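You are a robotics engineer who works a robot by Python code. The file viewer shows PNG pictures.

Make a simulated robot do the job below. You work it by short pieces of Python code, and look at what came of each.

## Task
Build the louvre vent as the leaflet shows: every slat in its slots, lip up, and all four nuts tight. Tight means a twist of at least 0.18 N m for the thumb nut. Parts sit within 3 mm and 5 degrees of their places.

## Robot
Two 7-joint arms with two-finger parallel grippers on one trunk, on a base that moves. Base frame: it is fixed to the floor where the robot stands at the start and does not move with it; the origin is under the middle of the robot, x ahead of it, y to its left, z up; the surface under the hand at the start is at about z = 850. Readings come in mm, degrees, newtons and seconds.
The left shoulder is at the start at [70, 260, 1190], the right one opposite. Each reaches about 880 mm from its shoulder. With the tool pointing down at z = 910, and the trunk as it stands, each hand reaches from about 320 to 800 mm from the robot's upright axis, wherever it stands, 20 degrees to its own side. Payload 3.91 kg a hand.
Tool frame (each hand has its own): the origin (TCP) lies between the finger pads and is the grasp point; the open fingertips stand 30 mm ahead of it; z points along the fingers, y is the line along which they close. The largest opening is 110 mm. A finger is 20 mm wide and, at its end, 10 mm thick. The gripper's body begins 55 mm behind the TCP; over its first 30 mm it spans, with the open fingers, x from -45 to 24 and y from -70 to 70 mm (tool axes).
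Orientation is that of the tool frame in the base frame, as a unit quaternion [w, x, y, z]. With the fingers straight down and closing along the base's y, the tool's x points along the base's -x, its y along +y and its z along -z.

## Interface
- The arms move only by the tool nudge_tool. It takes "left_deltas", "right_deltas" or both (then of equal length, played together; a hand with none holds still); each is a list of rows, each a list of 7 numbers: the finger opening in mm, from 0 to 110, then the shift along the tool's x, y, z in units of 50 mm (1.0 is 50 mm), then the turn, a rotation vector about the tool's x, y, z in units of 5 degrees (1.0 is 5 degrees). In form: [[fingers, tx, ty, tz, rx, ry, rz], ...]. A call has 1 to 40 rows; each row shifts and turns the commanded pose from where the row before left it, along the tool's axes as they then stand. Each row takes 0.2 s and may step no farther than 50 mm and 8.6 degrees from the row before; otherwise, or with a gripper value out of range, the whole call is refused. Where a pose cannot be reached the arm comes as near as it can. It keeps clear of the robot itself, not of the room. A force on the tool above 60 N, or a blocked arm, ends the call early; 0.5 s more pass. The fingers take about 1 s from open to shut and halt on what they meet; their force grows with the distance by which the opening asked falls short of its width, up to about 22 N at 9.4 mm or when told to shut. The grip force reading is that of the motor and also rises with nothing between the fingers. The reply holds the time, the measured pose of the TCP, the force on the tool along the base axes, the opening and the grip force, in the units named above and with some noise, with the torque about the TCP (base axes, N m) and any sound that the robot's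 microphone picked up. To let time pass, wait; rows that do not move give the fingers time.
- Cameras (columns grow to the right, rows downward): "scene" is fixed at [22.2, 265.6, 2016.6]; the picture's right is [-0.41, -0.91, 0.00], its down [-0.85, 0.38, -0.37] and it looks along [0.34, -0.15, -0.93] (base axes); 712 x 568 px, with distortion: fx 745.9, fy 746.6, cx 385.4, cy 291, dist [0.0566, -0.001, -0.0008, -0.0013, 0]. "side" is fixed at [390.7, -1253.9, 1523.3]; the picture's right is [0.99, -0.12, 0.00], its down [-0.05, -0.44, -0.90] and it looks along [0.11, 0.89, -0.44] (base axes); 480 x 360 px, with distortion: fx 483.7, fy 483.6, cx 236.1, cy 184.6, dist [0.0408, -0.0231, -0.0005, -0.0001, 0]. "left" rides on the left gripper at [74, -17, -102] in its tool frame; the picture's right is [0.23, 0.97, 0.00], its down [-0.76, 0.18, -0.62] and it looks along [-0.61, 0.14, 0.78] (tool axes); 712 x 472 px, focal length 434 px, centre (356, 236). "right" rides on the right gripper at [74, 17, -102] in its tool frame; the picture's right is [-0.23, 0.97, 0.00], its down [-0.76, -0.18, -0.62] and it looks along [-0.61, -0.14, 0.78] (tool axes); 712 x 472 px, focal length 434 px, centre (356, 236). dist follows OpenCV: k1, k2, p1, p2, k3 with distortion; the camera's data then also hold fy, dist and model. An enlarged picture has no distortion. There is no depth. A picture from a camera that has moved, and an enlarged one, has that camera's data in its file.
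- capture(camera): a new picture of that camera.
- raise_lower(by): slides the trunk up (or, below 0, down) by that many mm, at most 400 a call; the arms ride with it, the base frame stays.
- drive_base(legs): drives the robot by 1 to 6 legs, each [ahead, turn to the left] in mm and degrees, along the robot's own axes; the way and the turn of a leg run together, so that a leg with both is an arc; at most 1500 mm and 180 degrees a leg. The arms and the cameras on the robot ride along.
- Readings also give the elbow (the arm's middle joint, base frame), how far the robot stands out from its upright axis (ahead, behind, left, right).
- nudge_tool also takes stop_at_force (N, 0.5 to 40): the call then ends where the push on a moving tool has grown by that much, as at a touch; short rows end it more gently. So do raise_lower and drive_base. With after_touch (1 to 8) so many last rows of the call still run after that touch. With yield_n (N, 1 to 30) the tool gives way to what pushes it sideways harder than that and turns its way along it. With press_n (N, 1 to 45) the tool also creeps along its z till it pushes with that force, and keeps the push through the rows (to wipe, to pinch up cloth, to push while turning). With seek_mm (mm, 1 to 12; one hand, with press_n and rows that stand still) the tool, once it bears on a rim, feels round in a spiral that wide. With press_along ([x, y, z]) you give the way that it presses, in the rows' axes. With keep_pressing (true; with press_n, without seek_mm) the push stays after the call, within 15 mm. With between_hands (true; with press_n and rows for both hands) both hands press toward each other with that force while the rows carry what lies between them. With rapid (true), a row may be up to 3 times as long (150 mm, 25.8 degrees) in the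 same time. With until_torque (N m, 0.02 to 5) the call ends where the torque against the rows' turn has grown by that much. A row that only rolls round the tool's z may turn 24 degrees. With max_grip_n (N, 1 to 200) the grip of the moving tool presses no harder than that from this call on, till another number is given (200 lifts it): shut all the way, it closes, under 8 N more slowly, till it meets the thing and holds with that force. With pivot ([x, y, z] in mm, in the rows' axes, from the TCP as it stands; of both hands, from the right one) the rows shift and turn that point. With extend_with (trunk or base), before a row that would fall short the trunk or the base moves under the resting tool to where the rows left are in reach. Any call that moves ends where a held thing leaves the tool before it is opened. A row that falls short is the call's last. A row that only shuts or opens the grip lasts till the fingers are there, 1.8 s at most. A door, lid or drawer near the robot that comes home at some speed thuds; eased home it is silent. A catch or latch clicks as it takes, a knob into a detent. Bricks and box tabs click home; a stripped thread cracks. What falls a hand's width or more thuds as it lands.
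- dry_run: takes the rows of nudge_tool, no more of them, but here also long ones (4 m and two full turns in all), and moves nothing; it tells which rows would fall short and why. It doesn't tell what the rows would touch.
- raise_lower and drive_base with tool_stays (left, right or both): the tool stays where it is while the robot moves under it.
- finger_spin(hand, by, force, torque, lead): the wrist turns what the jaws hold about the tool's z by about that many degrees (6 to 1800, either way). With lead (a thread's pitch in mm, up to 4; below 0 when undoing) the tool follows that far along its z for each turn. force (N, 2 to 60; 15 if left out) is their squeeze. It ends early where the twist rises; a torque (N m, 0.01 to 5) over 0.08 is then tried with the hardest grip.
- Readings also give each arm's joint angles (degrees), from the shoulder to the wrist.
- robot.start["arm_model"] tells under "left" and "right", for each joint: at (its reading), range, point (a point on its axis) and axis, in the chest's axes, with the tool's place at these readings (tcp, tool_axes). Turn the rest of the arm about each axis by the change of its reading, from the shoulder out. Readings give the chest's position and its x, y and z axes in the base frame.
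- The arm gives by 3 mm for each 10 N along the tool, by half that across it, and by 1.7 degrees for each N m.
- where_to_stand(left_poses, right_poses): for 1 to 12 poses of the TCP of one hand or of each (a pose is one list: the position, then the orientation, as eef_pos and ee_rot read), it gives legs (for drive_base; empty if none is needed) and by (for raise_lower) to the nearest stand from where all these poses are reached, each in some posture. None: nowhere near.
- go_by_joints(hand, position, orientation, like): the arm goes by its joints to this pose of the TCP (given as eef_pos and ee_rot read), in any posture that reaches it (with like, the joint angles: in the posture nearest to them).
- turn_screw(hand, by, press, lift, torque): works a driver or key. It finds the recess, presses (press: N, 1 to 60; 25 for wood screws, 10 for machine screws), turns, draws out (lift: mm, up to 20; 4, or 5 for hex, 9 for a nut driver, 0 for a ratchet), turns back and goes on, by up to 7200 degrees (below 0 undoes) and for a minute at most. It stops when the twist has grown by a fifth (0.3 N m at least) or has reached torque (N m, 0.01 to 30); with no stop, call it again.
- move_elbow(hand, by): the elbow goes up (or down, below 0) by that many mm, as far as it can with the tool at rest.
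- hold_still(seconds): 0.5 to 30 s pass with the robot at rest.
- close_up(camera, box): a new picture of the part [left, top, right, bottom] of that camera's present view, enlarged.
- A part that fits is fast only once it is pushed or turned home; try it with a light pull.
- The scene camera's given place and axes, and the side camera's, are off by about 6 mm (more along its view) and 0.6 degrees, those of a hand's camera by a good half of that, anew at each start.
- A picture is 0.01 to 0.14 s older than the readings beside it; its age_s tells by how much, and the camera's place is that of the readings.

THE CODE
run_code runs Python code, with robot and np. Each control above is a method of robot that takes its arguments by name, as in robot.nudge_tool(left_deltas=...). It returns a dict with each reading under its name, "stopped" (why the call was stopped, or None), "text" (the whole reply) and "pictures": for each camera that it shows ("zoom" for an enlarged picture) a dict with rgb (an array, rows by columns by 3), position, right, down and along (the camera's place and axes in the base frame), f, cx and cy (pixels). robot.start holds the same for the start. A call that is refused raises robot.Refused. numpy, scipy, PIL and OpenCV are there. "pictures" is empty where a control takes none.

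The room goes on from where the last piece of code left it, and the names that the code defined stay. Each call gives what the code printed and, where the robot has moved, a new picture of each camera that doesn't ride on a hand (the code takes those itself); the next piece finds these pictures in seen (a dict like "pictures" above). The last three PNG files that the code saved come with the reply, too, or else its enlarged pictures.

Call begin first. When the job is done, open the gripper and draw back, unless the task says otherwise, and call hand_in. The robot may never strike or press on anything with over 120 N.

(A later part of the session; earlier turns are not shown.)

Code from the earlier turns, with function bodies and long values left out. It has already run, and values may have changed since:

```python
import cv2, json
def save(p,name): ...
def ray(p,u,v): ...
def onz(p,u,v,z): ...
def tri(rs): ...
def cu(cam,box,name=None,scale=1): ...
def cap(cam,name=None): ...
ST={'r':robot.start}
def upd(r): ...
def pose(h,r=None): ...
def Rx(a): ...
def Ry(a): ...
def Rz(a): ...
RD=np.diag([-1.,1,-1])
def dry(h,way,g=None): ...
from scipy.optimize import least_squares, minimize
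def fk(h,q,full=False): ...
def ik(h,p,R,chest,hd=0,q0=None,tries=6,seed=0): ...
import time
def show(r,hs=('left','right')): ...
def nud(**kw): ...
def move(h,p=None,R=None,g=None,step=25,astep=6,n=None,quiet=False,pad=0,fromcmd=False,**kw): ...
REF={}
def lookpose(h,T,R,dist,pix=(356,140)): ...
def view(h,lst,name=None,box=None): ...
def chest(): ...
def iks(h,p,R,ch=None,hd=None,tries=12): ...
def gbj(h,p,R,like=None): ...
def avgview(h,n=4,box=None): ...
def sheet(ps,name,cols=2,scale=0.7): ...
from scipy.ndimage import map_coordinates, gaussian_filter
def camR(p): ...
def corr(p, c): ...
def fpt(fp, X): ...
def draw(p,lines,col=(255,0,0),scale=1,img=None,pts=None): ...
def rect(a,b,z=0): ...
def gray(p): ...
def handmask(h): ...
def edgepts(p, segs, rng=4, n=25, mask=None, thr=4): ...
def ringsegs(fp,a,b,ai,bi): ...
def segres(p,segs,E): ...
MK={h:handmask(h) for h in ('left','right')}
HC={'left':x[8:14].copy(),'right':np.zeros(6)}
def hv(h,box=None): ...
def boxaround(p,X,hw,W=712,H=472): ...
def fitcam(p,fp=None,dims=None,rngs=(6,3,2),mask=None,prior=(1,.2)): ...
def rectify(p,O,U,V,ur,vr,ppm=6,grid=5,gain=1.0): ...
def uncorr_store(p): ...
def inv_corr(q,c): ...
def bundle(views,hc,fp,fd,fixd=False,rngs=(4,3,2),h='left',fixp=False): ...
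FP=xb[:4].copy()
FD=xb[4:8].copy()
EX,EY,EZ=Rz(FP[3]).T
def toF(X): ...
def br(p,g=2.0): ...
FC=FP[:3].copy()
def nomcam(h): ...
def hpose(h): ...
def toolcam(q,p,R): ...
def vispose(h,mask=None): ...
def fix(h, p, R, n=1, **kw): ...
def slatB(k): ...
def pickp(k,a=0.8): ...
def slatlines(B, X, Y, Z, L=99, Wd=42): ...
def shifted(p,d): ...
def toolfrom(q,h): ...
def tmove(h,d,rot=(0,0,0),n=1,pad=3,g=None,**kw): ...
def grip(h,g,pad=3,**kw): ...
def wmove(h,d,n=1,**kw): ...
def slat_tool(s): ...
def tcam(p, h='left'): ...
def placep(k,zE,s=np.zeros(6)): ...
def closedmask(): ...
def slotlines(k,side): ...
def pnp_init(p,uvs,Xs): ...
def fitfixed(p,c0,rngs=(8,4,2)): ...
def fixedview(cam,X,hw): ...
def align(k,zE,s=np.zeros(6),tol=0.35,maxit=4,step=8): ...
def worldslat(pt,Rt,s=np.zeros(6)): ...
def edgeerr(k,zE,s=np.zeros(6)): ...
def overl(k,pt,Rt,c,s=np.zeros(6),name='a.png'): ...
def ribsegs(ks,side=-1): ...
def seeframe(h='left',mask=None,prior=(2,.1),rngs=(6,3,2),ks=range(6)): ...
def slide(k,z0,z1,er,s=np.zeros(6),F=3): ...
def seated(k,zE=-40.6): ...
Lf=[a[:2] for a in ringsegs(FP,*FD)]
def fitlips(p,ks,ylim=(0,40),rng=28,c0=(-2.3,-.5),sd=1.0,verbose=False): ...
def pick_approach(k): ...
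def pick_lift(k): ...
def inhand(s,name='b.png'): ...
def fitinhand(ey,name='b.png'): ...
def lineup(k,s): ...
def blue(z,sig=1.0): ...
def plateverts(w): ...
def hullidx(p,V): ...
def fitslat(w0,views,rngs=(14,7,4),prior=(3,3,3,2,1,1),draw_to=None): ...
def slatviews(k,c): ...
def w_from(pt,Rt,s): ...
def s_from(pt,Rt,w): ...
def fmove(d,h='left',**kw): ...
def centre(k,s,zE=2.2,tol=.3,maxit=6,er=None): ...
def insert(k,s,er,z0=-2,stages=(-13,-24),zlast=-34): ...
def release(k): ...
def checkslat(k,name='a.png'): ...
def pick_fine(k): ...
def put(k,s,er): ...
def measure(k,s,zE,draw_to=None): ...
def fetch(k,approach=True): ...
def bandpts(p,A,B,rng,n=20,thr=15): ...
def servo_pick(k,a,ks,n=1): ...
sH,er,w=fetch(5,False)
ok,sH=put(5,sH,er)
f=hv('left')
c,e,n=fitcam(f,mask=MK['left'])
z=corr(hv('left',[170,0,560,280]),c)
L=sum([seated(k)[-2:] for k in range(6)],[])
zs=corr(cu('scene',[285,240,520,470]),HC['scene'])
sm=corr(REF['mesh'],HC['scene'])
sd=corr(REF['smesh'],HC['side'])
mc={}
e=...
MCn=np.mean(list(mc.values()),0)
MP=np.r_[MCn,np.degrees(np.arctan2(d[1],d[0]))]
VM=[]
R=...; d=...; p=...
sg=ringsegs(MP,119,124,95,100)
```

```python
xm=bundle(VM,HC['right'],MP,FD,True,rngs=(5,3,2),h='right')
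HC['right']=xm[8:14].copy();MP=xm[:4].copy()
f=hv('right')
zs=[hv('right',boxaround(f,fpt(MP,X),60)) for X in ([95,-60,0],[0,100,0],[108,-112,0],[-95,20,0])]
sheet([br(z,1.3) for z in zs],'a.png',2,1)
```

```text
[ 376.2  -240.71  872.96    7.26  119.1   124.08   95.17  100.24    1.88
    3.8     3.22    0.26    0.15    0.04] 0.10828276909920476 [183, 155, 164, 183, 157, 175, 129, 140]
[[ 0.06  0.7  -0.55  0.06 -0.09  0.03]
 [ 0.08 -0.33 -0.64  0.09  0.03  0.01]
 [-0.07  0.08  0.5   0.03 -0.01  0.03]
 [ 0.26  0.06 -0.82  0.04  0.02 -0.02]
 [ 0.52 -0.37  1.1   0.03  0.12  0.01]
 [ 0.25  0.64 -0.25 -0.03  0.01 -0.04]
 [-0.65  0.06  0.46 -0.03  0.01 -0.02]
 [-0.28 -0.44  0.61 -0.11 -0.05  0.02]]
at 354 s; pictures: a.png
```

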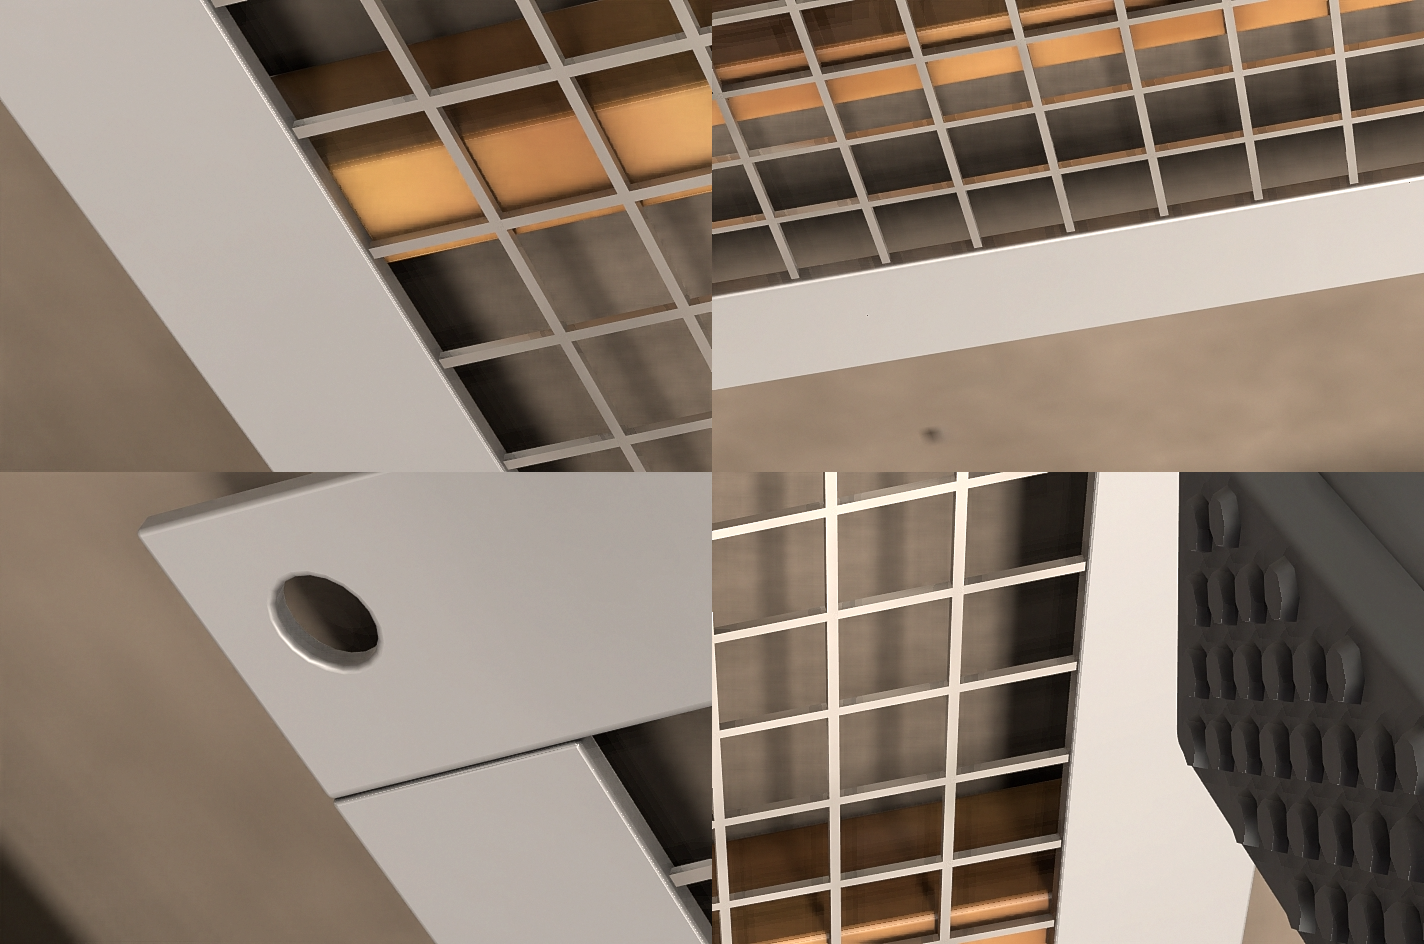

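```python
sf=corr(REF['frame'],HC['scene']);sdf=corr(REF['sframe'],HC['side'])
zs=[fixedview('scene',fpt(FP,[108*a,113*b,8]),20) for a,b in ((-1,1),(-1,-1),(1,-1),(1,1))]
ims=[rectify(z,fpt(FP,[0,0,0])[0],-EY,EX,(-113*b-15,-113*b+15),(108*a-15,108*a+15),ppm=11,gain=1.1) for z,(a,b) in zip(zs,((-1,1),(-1,-1),(1,-1),(1,1)))]
MX,MY,_=Rz(MP[3]).T
zs=[fixedview('scene',fpt(MP,[108*a,113*b,0]),20) for a,b in ((-1,1),(1,1))]
ims+=[rectify(z,MP[:3],-MY,MX,(-113*b-15,-113*b+15),(108*a-15,108*a+15),ppm=11,gain=1.1) for z,(a,b) in zip(zs,((-1,1),(1,1)))]
zd=fixedview('side',fpt(FP,[-108,-113,8]),14)
ims.append(rectify(zd,fpt(FP,[0,-112,0])[0],EX,EZ,(-122,-92),(-5,25),ppm=11,gain=1.3))
zd=fixedview('side',fpt(FP,[108,-113,8]),14)
ims.append(rectify(zd,fpt(FP,[0,-112,0])[0],EX,EZ,(92,122),(-5,25),ppm=11,gain=1.3))
sheet(ims,'a.png',4,1)
z=corr(cu('scene',[300,250,712,568]),HC['scene']);save(z,'b.png')
ZT=z
```

```text
at 354 s; pictures: a.png, b.png
```

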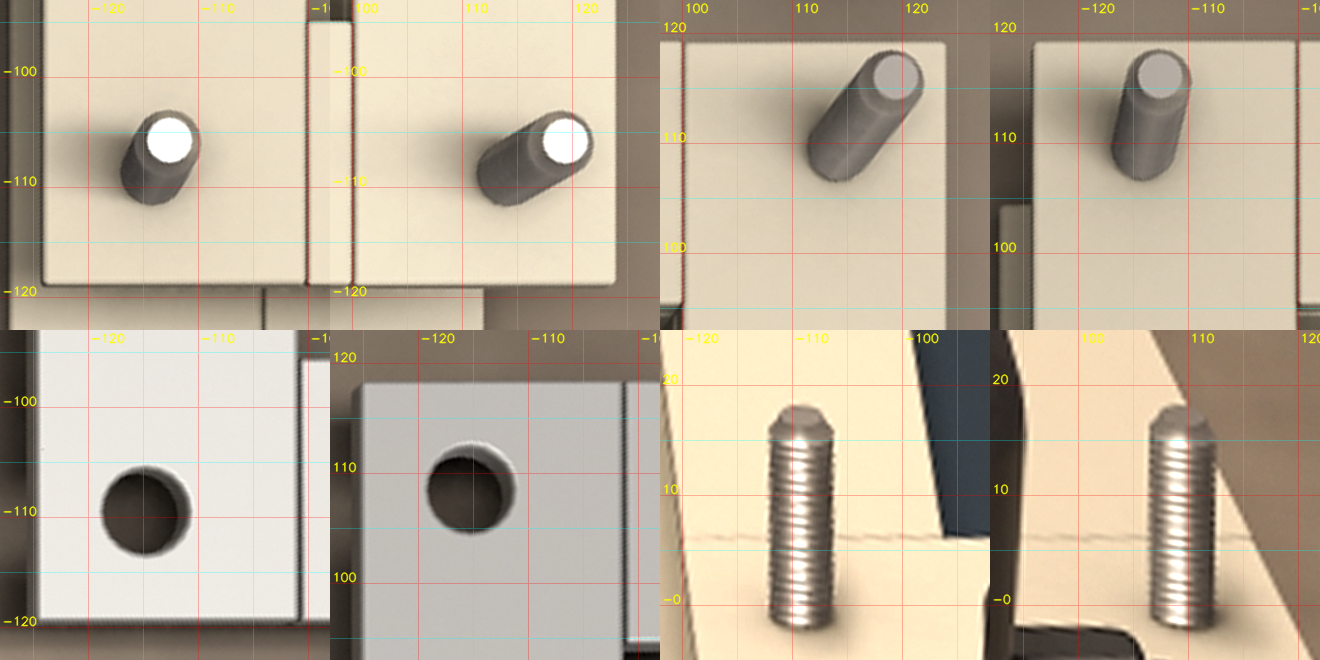

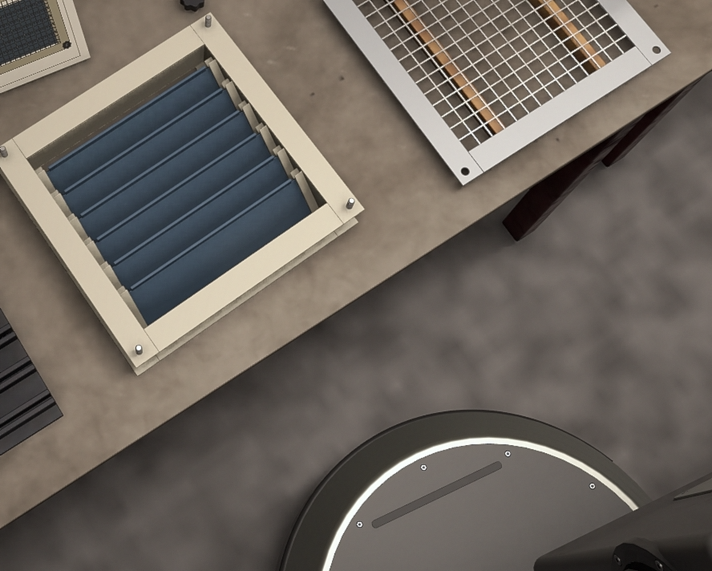

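```python
T1=onz(ZT,0,527,850);T2=onz(ZT,712,68,850);print(T1,T2)
td=(T1-T2)/np.linalg.norm(T1-T2);tn=np.array([td[1],-td[0],0]);print(tn,np.degrees(np.arctan2(tn[1],tn[0])))
for n,P in (('mesh',MP),('frame',FP)):
    print(n,[(round((fpt(P,[-119,y,0])[0]-T1)@tn,1)) for y in (-60,0,60)])
def Rh(yaw,s): # level tool, z along the yaw direction, y up (s=1) or down
    z=Rz(yaw)@[1,0,0];y=np.array([0,0,s*1.]);return np.stack([np.cross(y,z),y,z],1)
pm=fpt(MP,[-119+20-30,0,-1.5])[0];pf=fpt(FP,[-119+20-30,0,13])[0];print(pm,pf)
t0=time.time();res_=[]
for h,cands in (('right',[(x,y,hd) for x in (-350,-450) for y in (-100,30) for hd in (0,20)]),('left',[(x,y,hd) for x in (-350,-450) for y in (-250,-350) for hd in (0,)])):
  for (x,y,hd) in cands:
    for cz in (1100,1300):
        out=[]
        q0=None
        for p,yw in ((pm,MP[3]),(pf+[0,0,30],FP[3])):
            q,e,mg=ik(h,p,Rh(yw,1),[x,y,cz],hd,q0=[20,30,-30,100,0,-30,0] if q0 is None else q0,tries=2);q0=q
            out.append((round(mg) if e<2 else -round(e),q.round(0).astype(int).tolist()))
        print(h,x,y,hd,cz,out)
print(time.time()-t0)
```

```text
[146.75 369.55 850.  ] [ 248.57 -417.23  850.  ]
[0.99 0.13 0.  ] 7.373512176286664
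mesh [np.float64(30.1), np.float64(30.2), np.float64(30.4)]
frame [np.float64(53.3), np.float64(50.7), np.float64(48.1)]
[ 248.23 -257.01  871.46] [224.46  86.24 906.93]
right -350 -100 0 1100 [(28, [17, 19, -44, 116, 38, -36, 95]), (5, [85, -18, -107, 84, -36, -93, -128])]
right -350 -100 0 1300 [(35, [8, 12, -39, 83, 30, 0, 106]), (-4, [45, -23, -120, 40, 64, -53, 148])]
right -350 -100 20 1100 [(13, [-5, 23, -17, 131, 39, -35, 89]), (5, [25, -18, -49, 100, 71, -24, 57])]
right -350 -100 20 1300 [(40, [-10, 17, -18, 97, 33, 0, 105]), (11, [18, -12, -53, 70, 64, -7, 93])]
right -350 30 0 1100 [(26, [5, 18, -5, 118, -4, -30, 111]), (14, [85, 1, -104, 107, -47, -101, -120])]
right -350 30 0 1300 [(37, [1, 14, -11, 86, 4, 5, 105]), (18, [20, -5, -66, 77, 54, -13, 100])]
right -350 30 20 1100 [(14, [-20, 25, 19, 130, 2, -28, 118]), (15, [15, -8, -39, 125, 64, -32, 48])]
right -350 30 20 1300 [(36, [-18, 13, 14, 97, 3, 7, 107]), (25, [5, 2, -43, 96, 53, -9, 87])]
right -450 -100 0 1100 [(37, [27, 14, -36, 97, 23, -30, 106]), (5, [63, -18, -93, 58, 52, -55, 132])]
right -450 -100 0 1300 [(29, [22, 6, -35, 62, 23, 5, 110]), (-19, [58, -23, -129, 33, 30, -54, -172])]
right -450 -100 20 1100 [(29, [6, 22, -9, 115, 23, -34, 101]), (22, [86, 6, -104, 88, -50, -93, -115])]
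right -450 -100 20 1300 [(37, [2, 14, -9, 82, 20, 2, 106]), (14, [33, -9, -59, 51, 60, -15, 113])]
right -450 30 0 1100 [(37, [19, 14, -5, 99, -8, -25, 109]), (21, [49, -2, -72, 86, 56, -46, 104])]
right -450 30 0 1300 [(34, [17, 11, -10, 64, 0, 10, 103]), (15, [34, -8, -69, 54, 49, -14, 119])]
right -450 30 20 1100 [(30, [2, 15, 30, 114, -20, -28, 112]), (25, [27, 2, -37, 109, 56, -38, 70])]
right -450 30 20 1300 [(37, [-2, 14, 19, 81, -7, 7, 103]), (29, [18, 6, -42, 81, 49, -13, 100])]
left -350 -250 0 1100 [(8, [22, -15, -54, 92, 68, -20, -110]), (16, [12, 27, -23, 128, 40, -48, -89])]
left -350 -250 0 1300 [(7, [20, -16, -58, 48, 64, 0, -70]), (44, [1, 24, -28, 100, 38, -14, -73])]
left -350 -350 0 1100 [(19, [17, -4, -46, 106, 60, -26, -111]), (21, [12, 57, -31, 123, 36, -44, -53])]
left -350 -350 0 1300 [(21, [14, -2, -50, 70, 56, -2, -77]), (48, [1, 37, -26, 96, 34, -11, -57])]
left -450 -250 0 1100 [(13, [41, -10, -64, 68, 66, -32, -83]), (35, [31, 35, -40, 109, 38, -46, -68])]
left -450 -250 0 1300 [(7, [51, -16, -134, 22, 28, -63, 20]), (47, [18, 24, -36, 81, 37, -14, -63])]
left -450 -350 0 1100 [(24, [34, 1, -52, 85, 58, -31, -89]), (39, [29, 50, -36, 105, 23, -40, -45])]
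left -450 -350 0 1300 [(17, [34, -6, -67, 36, 58, -11, -48]), (51, [15, 28, -21, 78, 22, -7, -59])]
11.754408359527588
at 354 s; pictures: none, as the robot has not moved
```

```python
move('right',[260,-300,1150],Rz(100)@RD,step=40,astep=8,quiet=True)
move('left',[280,120,1150],Rz(-80)@RD,step=40,quiet=True)
print(ST['r']['stands out'],ST['r']['left_elbow'],ST['r']['right_elbow'])
r=upd(robot.drive_base(legs=[[0,-26.6],[-225,0],[0,47.5]]));print(r['stopped'],r['robot x, y, heading'],r['left_elbow'],r['left_eef_pos'],r['right_eef_pos'])
r=upd(robot.raise_lower(by=-110));print(r['chest position'])
CMD={h:pose(h) for h in ('left','right')}
for s in (1,-1):
    for p,yw in ((pm-MX*80+[0,0,100],MP[3]),(pm,MP[3]),(pf,FP[3])):
        print(s,p);iks('right',p,Rh(yw,s),tries=6)
```

```text
[519.0, 284.0, 524.0, 479.0] [224.6, 335.6, 1490.1] [233.0, -518.9, 1495.4]
None [-378.1, 1.3, 20.0] [-169.7, 558.5, 1491.4] [-39.9, 373.7, 1154.1] [89.8, -24.3, 1148.1]
[-380.1, 1.6, 1307.2]
1 [ 168.87 -267.11  971.46]
    [-24.  44. -25. 119.  51. -11. 116.] mg 25 elbow [-221. -487. 1038.]
    [-26.   9.  19. 120.  -1.  -8. 106.] mg 24 elbow [-328. -329.  959.]
    [165. 128. 137. 119.  66. -14. 118.] mg 5 elbow [-168. -504. 1062.]
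1 [ 248.23 -257.01  871.46]
    [ -9.  34. -24.  90.  40.   1. 125.] mg 44 elbow [-180. -415.  985.]
    [ -7.   0.  32.  92. -19.   6.  92.] mg 23 elbow [-241. -242.  929.]
1 [224.46  86.24 906.93]
    [ 11.   0. -45.  80.  54.  -5.  97.] mg 23 elbow [-143. -166.  940.]
    [  67.    3. -129.   80.  -53. -106.  -84.] mg 9 elbow [  95. -101. 1142.]
-1 [ 168.87 -267.11  971.46]
    [-24.  44. -24. 119.  51. -11. -64.] mg 25 elbow [-222. -486. 1037.]
    [-28.  22.   5. 120.  18.  -8. -70.] mg 24 elbow [-308. -399.  983.]
    [165. 128. 137. 119.  66. -14. -62.] mg 5 elbow [-168. -504. 1062.]
-1 [ 248.23 -257.01  871.46]
    [-13.  23.  -6.  91.  23.   5. -65.] mg 46 elbow [-219. -374.  961.]
-1 [224.46  86.24 906.93]
    [ 12.   0. -46.  79.  55.  -6. -83.] mg 23 elbow [-140. -167.  941.]
at 365 s; pictures: scene, side
```

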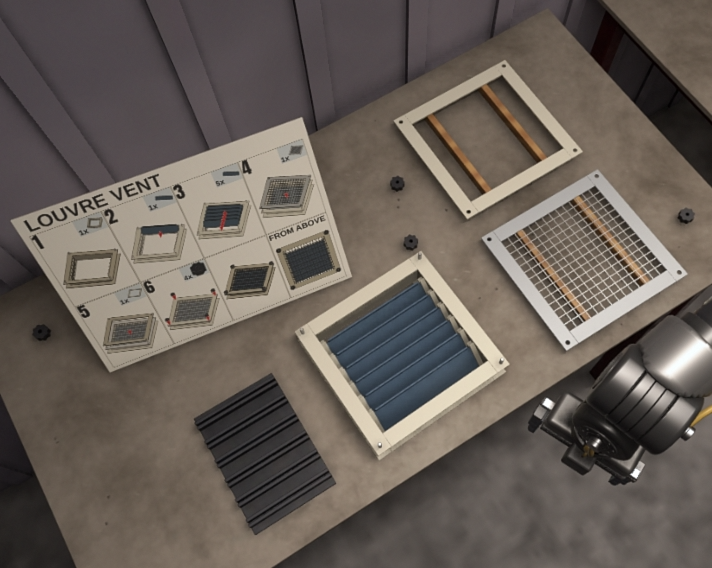

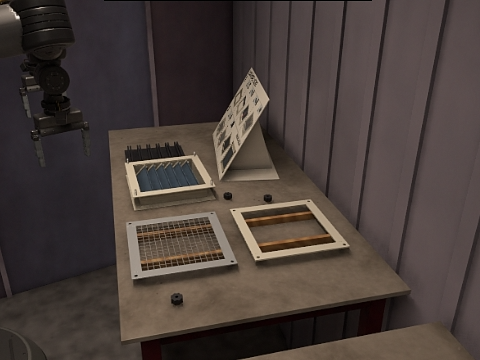

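```python
Rm=Rh(MP[3],1)
p1=pm-MX*70+[0,0,150]
o=iks('right',p1,Rm,tries=8)
qq=[a for a in o if a[0][0]<60][0][0]
gbj('right',p1,Rm,qq)
dry('right',[(pm-MX*70,Rm),(pm,Rm),(pm+[0,0,80],Rm),(pf+[0,0,50],Rh(FP[3],1)),(pf,Rh(FP[3],1)),(pf-EX*60,Rh(FP[3],1))]);
```

```text
[-23.  47. -21. 127.  50. -19. 113.] mg 17 elbow [-208. -499. 1051.]
    [-17.  -2.  36. 127. -23. -18. 107.] mg 17 elbow [-302. -256.  937.]
    [-25.  17.  15. 128.   6. -18. 109.] mg 16 elbow [-305. -371.  968.]
    [166. 124. 140. 127.  66. -20. 114.] mg 4 elbow [-153. -516. 1081.]
right [ 178.7 -267.  1022.2] rv [ 72.73 -63.71 -63.84] F [-0.4, -0.3, -1.1] M [-0.03, 0.03, 0.03] w 109.9 0.1 q [-25.  46. -19. 127.  49. -19. 114.]
every row is in reach
at 369 s; pictures: scene, side
```

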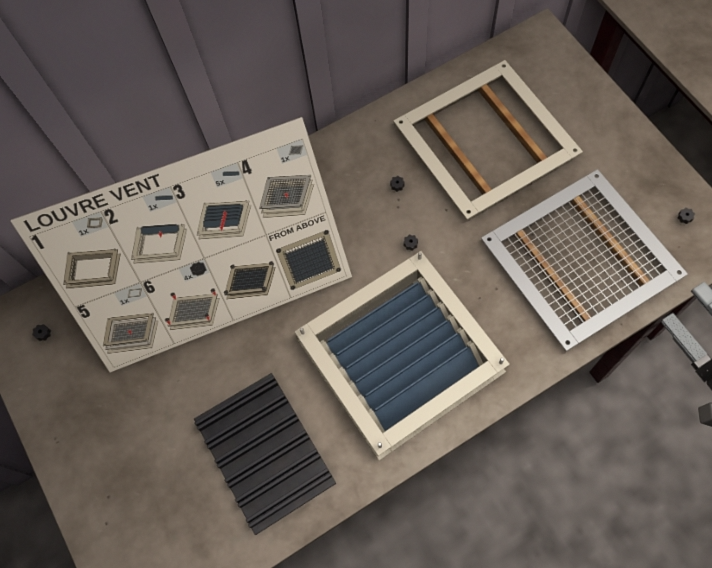

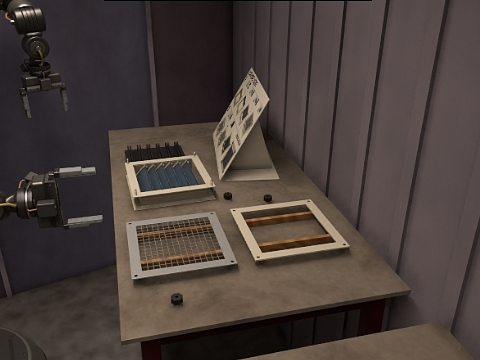

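```python
move('right',pm-MX*70,Rm,g=10,step=25,pad=4)
a,Rr,b=hpose('right');pt=(a+b)/2
zd=fixedview('side',pt-Rr[:,2]*20,30)
im=rectify(zd,pt-Rr[:,0]*10,Rr[:,2],Rr[:,1],(-95,40),(-65,65),ppm=7,gain=2)
f=hv('right')
sheet([im],'a.png',1,1);sheet([draw(f,[s[:2] for s in ringsegs(MP,*FD)])],'b.png',1,1.3)
```

```text
right [ 178.  -265.1  871.1] rv [ 72.76 -64.01 -63.74] F [-0.1, -0.7, 0.0] M [0.01, -0.02, 0.01] w 9.9 0.1 q [-20.  34. -25.  98.  46.   3. 123.]
{'left_mean force': [-0.07, -0.01, 0.06], 'right_mean force': [0.13, 0.11, -0.22], "right joints allow a turn about the tool's z of": [70.0, -300.0]}
   err [-0.79  0.75 -0.36] [ 0.01 -0.23  0.08]
at 372 s; pictures: scene, side, a.png, b.png
```

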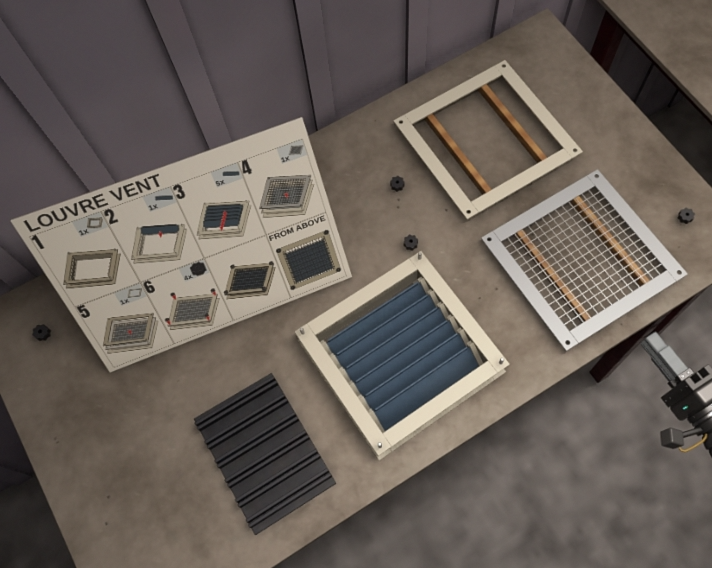

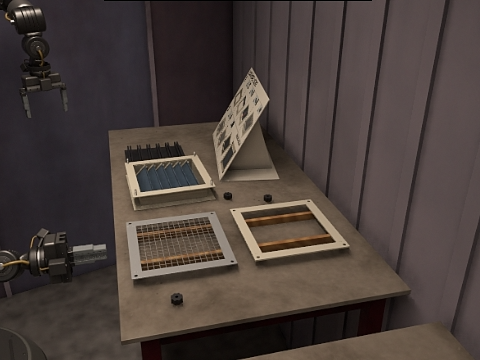

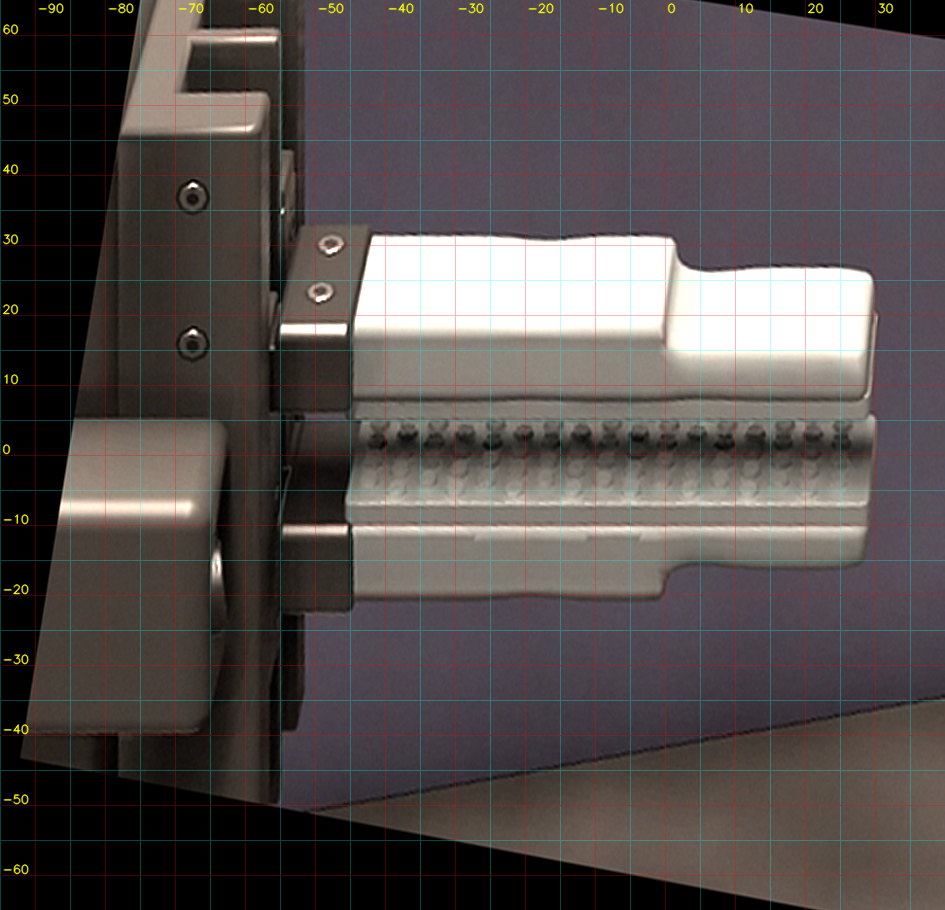

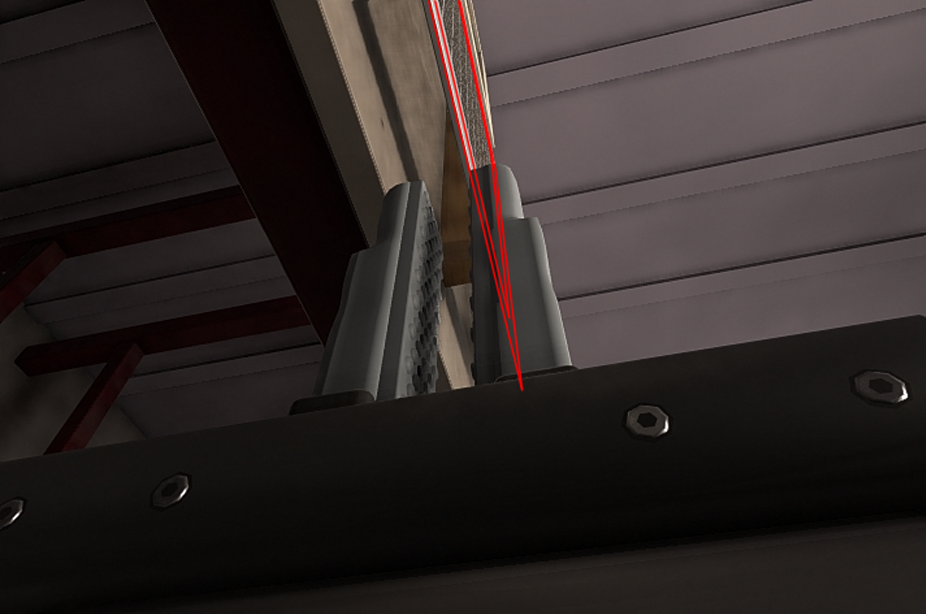

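```python
def goto_t(h,p,n=None,step=8,**kw):
    a,R,b=hpose(h);pt=(a+b)/2;d=np.array(p,float)-pt
    CMD[h]=(pt,R)
    r=tmove(h,R.T@d,n=n or max(1,int(np.ceil(np.linalg.norm(d)/step))),**kw)
    a,R,b=hpose(h);print(h,'at',(a+b)/2,'err',(a+b)/2-p,'F',r.get(h+'_mean force'),'M',r[h+'_moment'])
    return r
r=goto_t('right',pm-MX*26+[0,0,.5],step=4,stop_at_force=2)
z=hv('right',[280,60,450,180])
Lm=[s[:2] for s in ringsegs(MP,*FD)]+[fpt(MP,rect(119,124,-3))]
zd=fixedview('side',pm+MX*10,20)
sheet([draw(dict(z,rgb=br(z,1.4)),Lm),cv2.resize(br(zd,1.4),None,fx=1.45,fy=1.45)],'a.png',2,1)
```

```text
right at [ 223.76 -262.05  871.79] err [ 1.32 -1.76 -0.17] F [-0.34, -0.6, -0.22] M [-0.05, 0.01, 0.01]
at 375 s; pictures: scene, side, a.png
```

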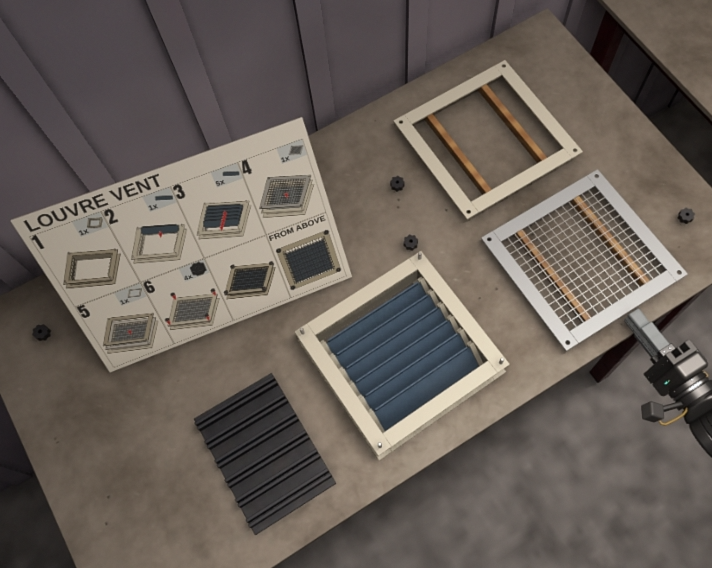

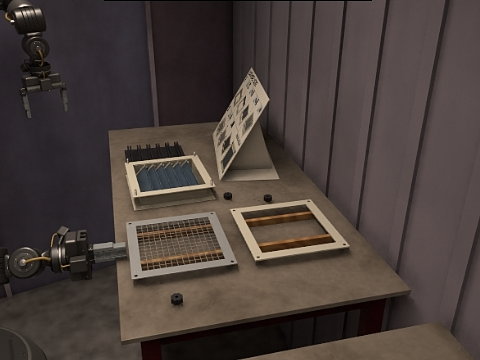

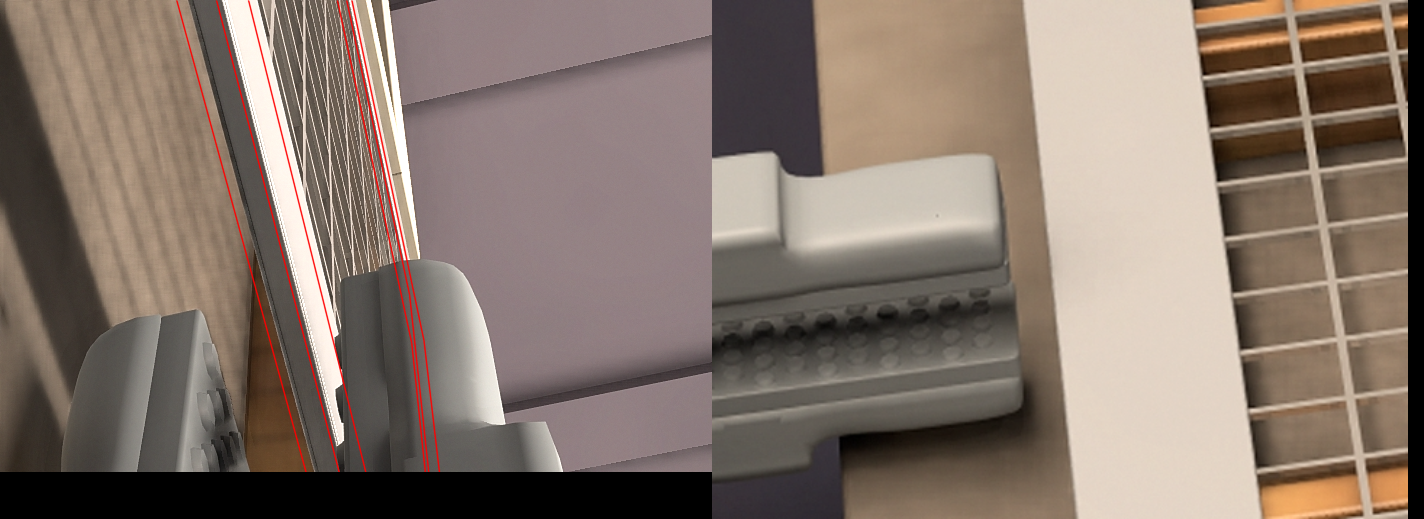

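```python
r=goto_t('right',pm+MX*1+[0,0,.9],step=3,stop_at_force=2)
z=hv('right',[280,60,450,180])
if not r['stopped']:
    grip('right',6,pad=2);r=grip('right',0,pad=5)
z2=hv('right',[280,60,450,180])
zs=fixedview('scene',pm+MX*20,30)
sheet([br(z,1.3),br(z2,1.3),zs],'a.png',2,1)
```

```text
right at [ 248.62 -256.81  873.01] err [-0.6   0.07  0.66] F [-0.08, -0.11, -0.41] M [0.0, 0.0, -0.03]
grip right 6.5 0.0 [-0.22, 0.1, -0.14] [-0.02, 0.02, -0.01] None {}
grip right 2.5 22.0 [0.01, -0.02, -0.13] [-0.01, 0.21, -0.01] None {}
at 381 s; pictures: scene, side, a.png
```

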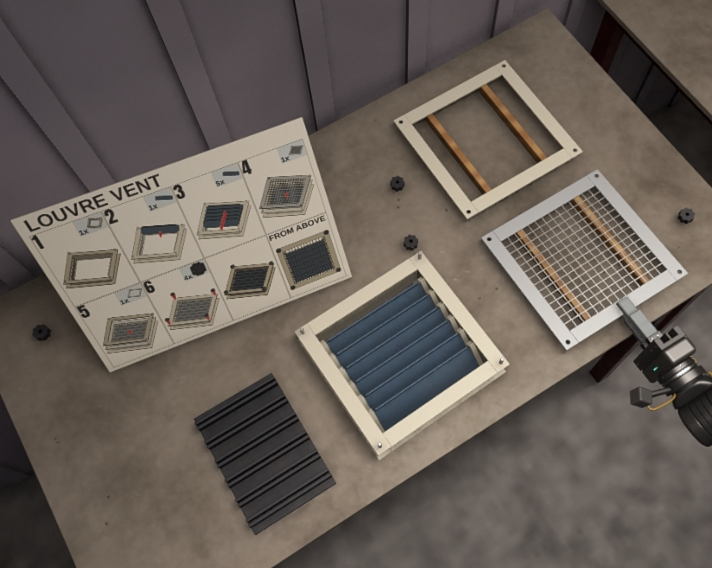

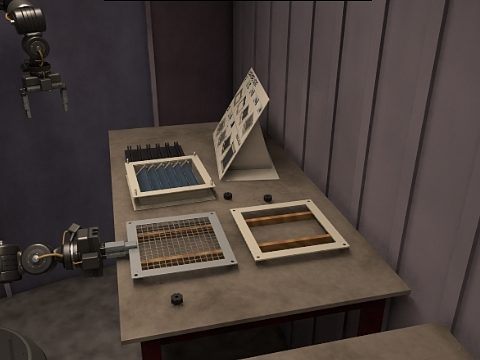

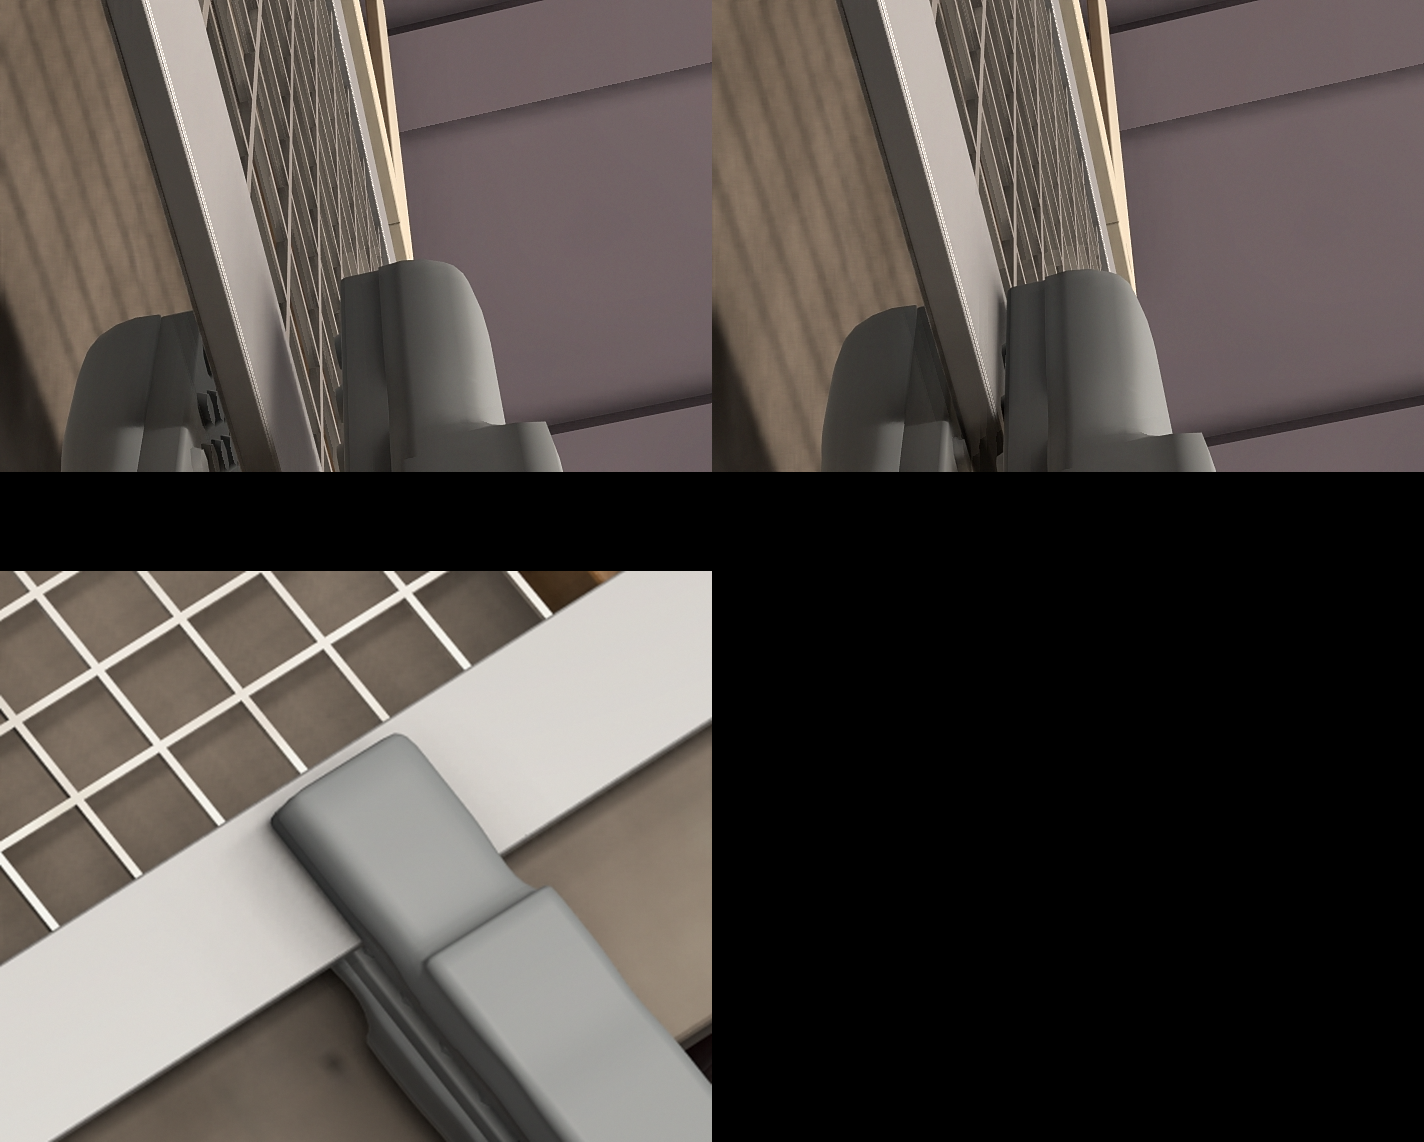

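```python
def wmove(h,d,n=1,**kw):
    return tmove(h,hpose(h)[1].T@np.array(d,float),n=n,**kw)
r=wmove('right',[0,0,15],n=6,pad=5);print(r['right_mean force'],r['right_moment'],r['right_gripper_width'])
def platepts(w,X):
    # w: centre of top face (base frame), turns: roll,pitch about own axes, yaw
    R=Rz(w[5])@Ry(w[4])@Rx(w[3]);return np.atleast_2d(X)@R.T+w[:3]
def platesegs(w,th=3,cam=None):
    O=platepts(w,rect(119,124));I=platepts(w,rect(95,100));sg=[]
    for k in range(4):
        C=(O[k]+O[k+1]+I[k]+I[k+1])/4
        sg.append((O[k],O[k+1],C));sg.append((I[k],I[k+1],C))
    return sg
def fitplate(w0,views,rngs=(12,6,3,2),prior=(4,4,4,2,2,1),draw_to=None,pre=None):
    w=np.array(w0,float)
    if pre: views=[pre(v) for v in views]
    for rng in rngs:
        sg=platesegs(w);Es=[edgepts(v,sg,max(2,rng*v.get('rs',1)),n=40,thr=3,mask=v.get('mask')) for v in views]
        def res(w):
            sg=platesegs(w)
            return np.concatenate([segres(v,sg,E)*v.get('wt',1) for v,E in zip(views,Es)]+[(w-w0)/np.array(prior)])
        so=least_squares(res,w,loss='cauchy',f_scale=.5);w=so.x
    print('plate',w,[len(E) for E in Es],round(np.median(np.abs(so.fun)),2))
    if draw_to:
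        sheet([draw(v,[s[:2] for s in platesegs(w)],scale=712/v['rgb'].shape[1]) for v in views],draw_to,2,1)
    return w
def plateviews(w):
    return [fixedview('scene',w[:3],145),fixedview('side',w[:3],62)]
wM0=np.r_[MP[:3],0,0,MP[3]]
w_=fitplate(wM0,[sm,sd])
wM=fitplate(w_+[0,0,13,0,1,0],plateviews(w_),draw_to='a.png')
```

```text
[0.08, -0.29, -2.05] [-0.03, 0.29, 0.0] 2.5
plate [ 375.84 -240.25  871.76    0.     -0.01    7.38] [320, 320] 0.18
plate [ 376.57 -239.8   886.26   -0.06    0.8     7.38] [317, 315] 0.15
at 383 s; pictures: scene, side, a.png
```

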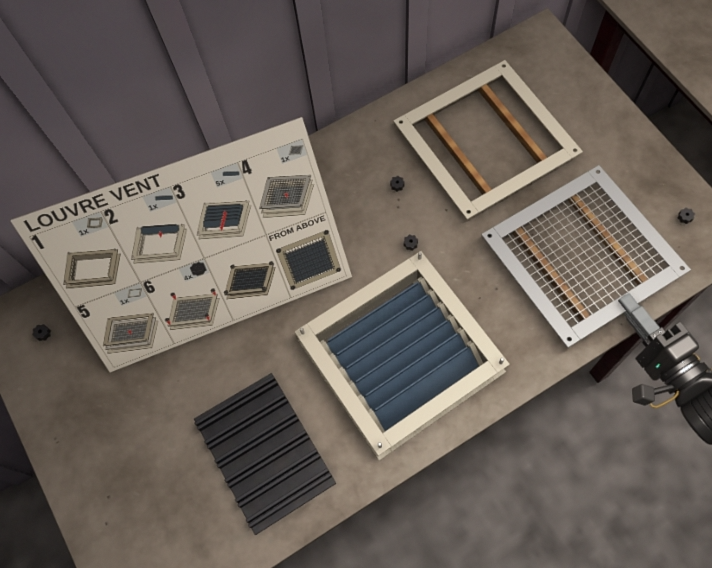

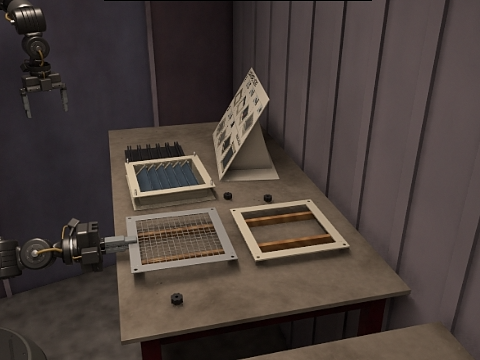

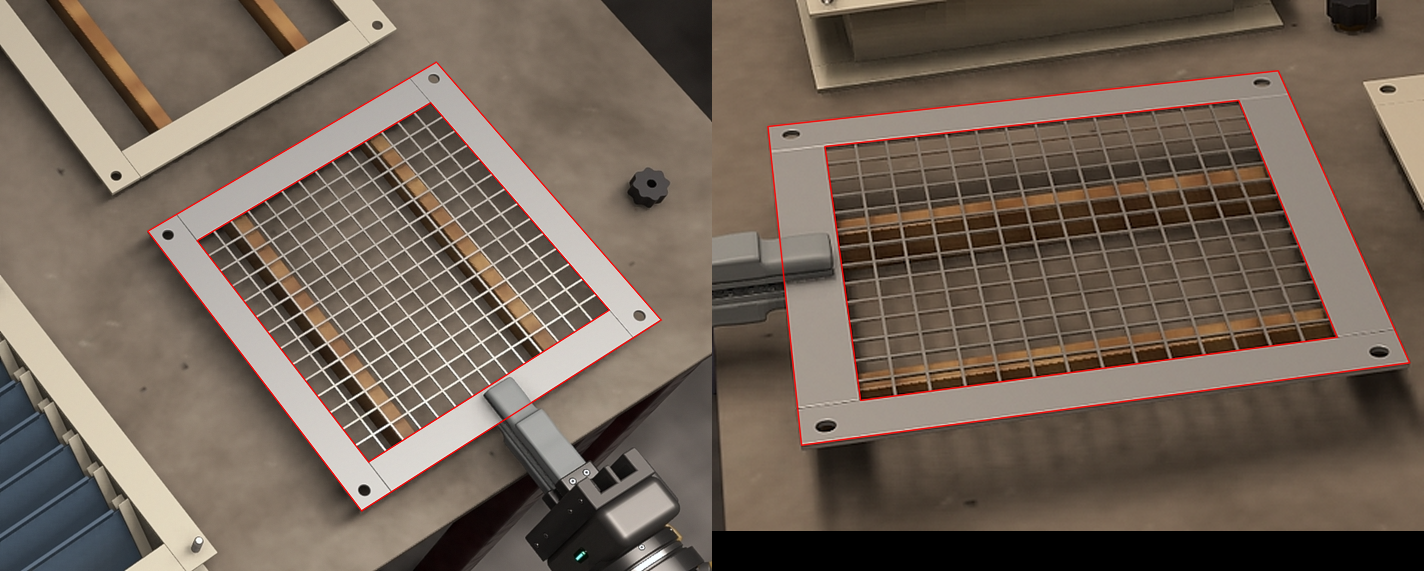

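```python
def plateR(w): return Rz(w[5])@Ry(w[4])@Rx(w[3])
def platemove(h,w,wt,step=15,astep=3,rot=True,pad=4,**kw):
    a,R,b=hpose(h);pt=(a+b)/2
    D=plateR(wt)@plateR(w).T if rot else np.eye(3)
    p1=np.array(wt[:3])+D@(pt-w[:3]);R1=D@R
    CMD[h]=(pt,R)
    if rot: r=move(h,p1,R1,fromcmd=True,step=step,astep=astep,pad=pad,quiet=True,**kw)
    else: r=tmove(h,R.T@(p1-pt),n=max(1,int(np.ceil(np.linalg.norm(p1-pt)/step))),pad=pad,**kw)
    print('  F',r.get(h+'_mean force'),'M',r[h+'_moment'],r[h+'_gripper_width'],[ (k,v) for k,v in r.items() if 'reach' in k])
    return r
w1=wM+[0,0,65,0,0,0]
platemove('right',wM,w1,rot=False,step=10,pad=1)
wt=np.r_[FP[:2],FP[2]+18+3+22,0,0.3,FP[3]]
platemove('right',w1,wt,step=15)
wM=fitplate(wt,plateviews(wt),draw_to='a.png');print(wM-wt)
```

```text
F None M [-0.07, 0.28, 0.03] 2.5 []
  F [0.06, 0.29, -2.32] M [-0.07, 0.23, 0.0] 2.5 []
plate [351.39 111.18 937.95  -0.25  -0.04  10.3 ] [317, 311] 0.22
[-0.16  2.86  1.02 -0.25 -0.34  0.44]
at 391 s; pictures: scene, side, a.png
```

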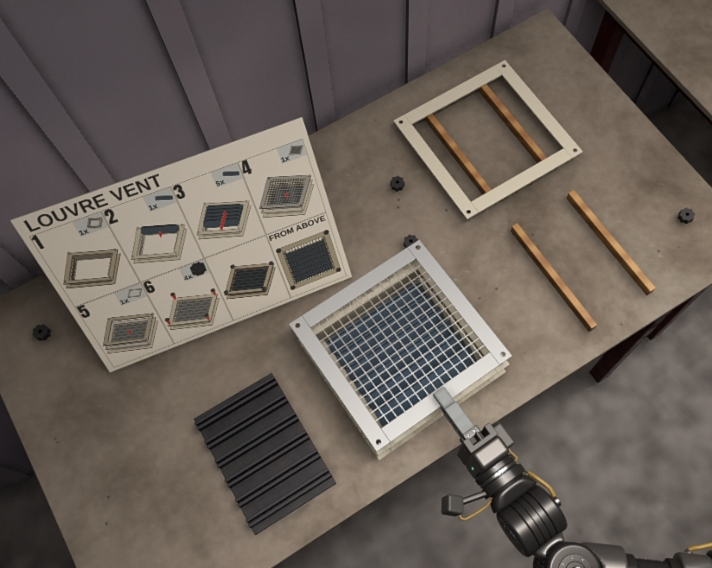

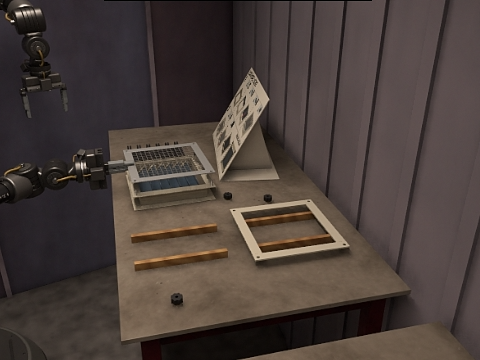

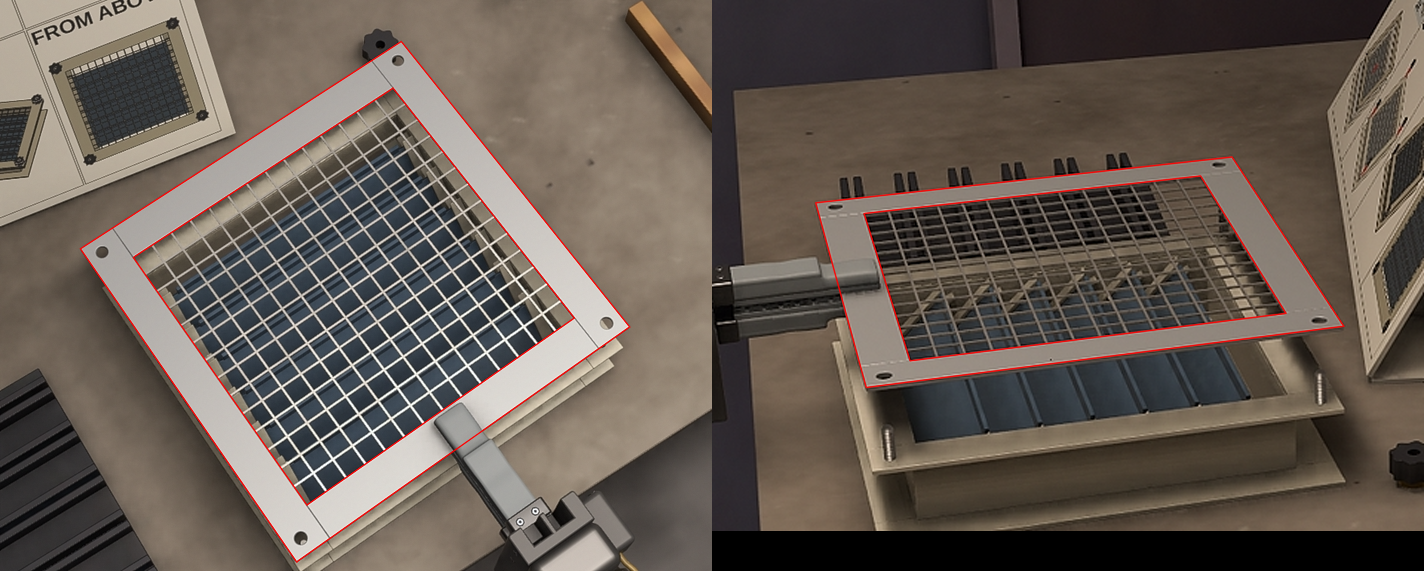

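```python
def greyf(v):
    im=v['rgb'].astype(float);v=dict(v);v['gray']=gaussian_filter(im[...,2]-1.5*np.abs(im[...,0]-im[...,2]-8),.7);return v
def holeerr(w):
    return np.array([toF(platepts(w,[109*a,114*b,0])[0])-[109*a,114*b,0] for a,b in ((-1,1),(-1,-1),(1,-1),(1,1))])
def holeviews(w,name='b.png'):
    ims=[]
    for a,b in ((-1,1),(-1,-1),(1,1),(1,-1)):
        z=fixedview('scene',fpt(FP,[109*a,114*b,18]),18)
        t=np.linspace(0,2*np.pi,30)
        L=[fpt(FP,np.c_[109*a+2*np.cos(t),114*b+2*np.sin(t),np.full(30,18)]),platepts(w,np.c_[109*a+4*np.cos(t),114*b+4*np.sin(t),np.zeros(30)])]
        ims.append(draw(z,L))
    sheet(ims,name,4,.5)
wt=np.r_[FP[:2],FP[2]+18+3+5,0,0.3,FP[3]]
for i in range(6):
    rot=abs(wM[5]-wt[5])>.15 or abs(wM[3])>.45 or abs(wM[4]-.3)>.6
    he=holeerr(wM)
    if not rot and np.abs(he[:,:2]).max()<.6 and abs(wM[2]-wt[2])<1.5: break
    platemove('right',wM,wt if np.abs(wM-wt)[:3].max()>2 or rot else wM+.8*(wt-wM),rot=rot,step=6)
    wM=fitplate(wt,plateviews(wt),pre=greyf,rngs=(6,4,2),draw_to='a.png');print(wM-wt)
print(holeerr(wM));holeviews(wM)
```

```text
F [0.05, 0.02, -2.08] M [-0.09, 0.35, 0.02] 2.5 []
plate [351.57 108.57 919.6    0.16   0.22   9.79] [317, 314] 0.22
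[ 0.01  0.25 -0.33  0.16 -0.08 -0.07]
[[ 0.18  0.37 26.4 ]
 [-0.08  0.37 25.76]
 [-0.08  0.13 24.94]
 [ 0.18  0.12 25.58]]
at 392 s; pictures: scene, side, a.png, b.png
```

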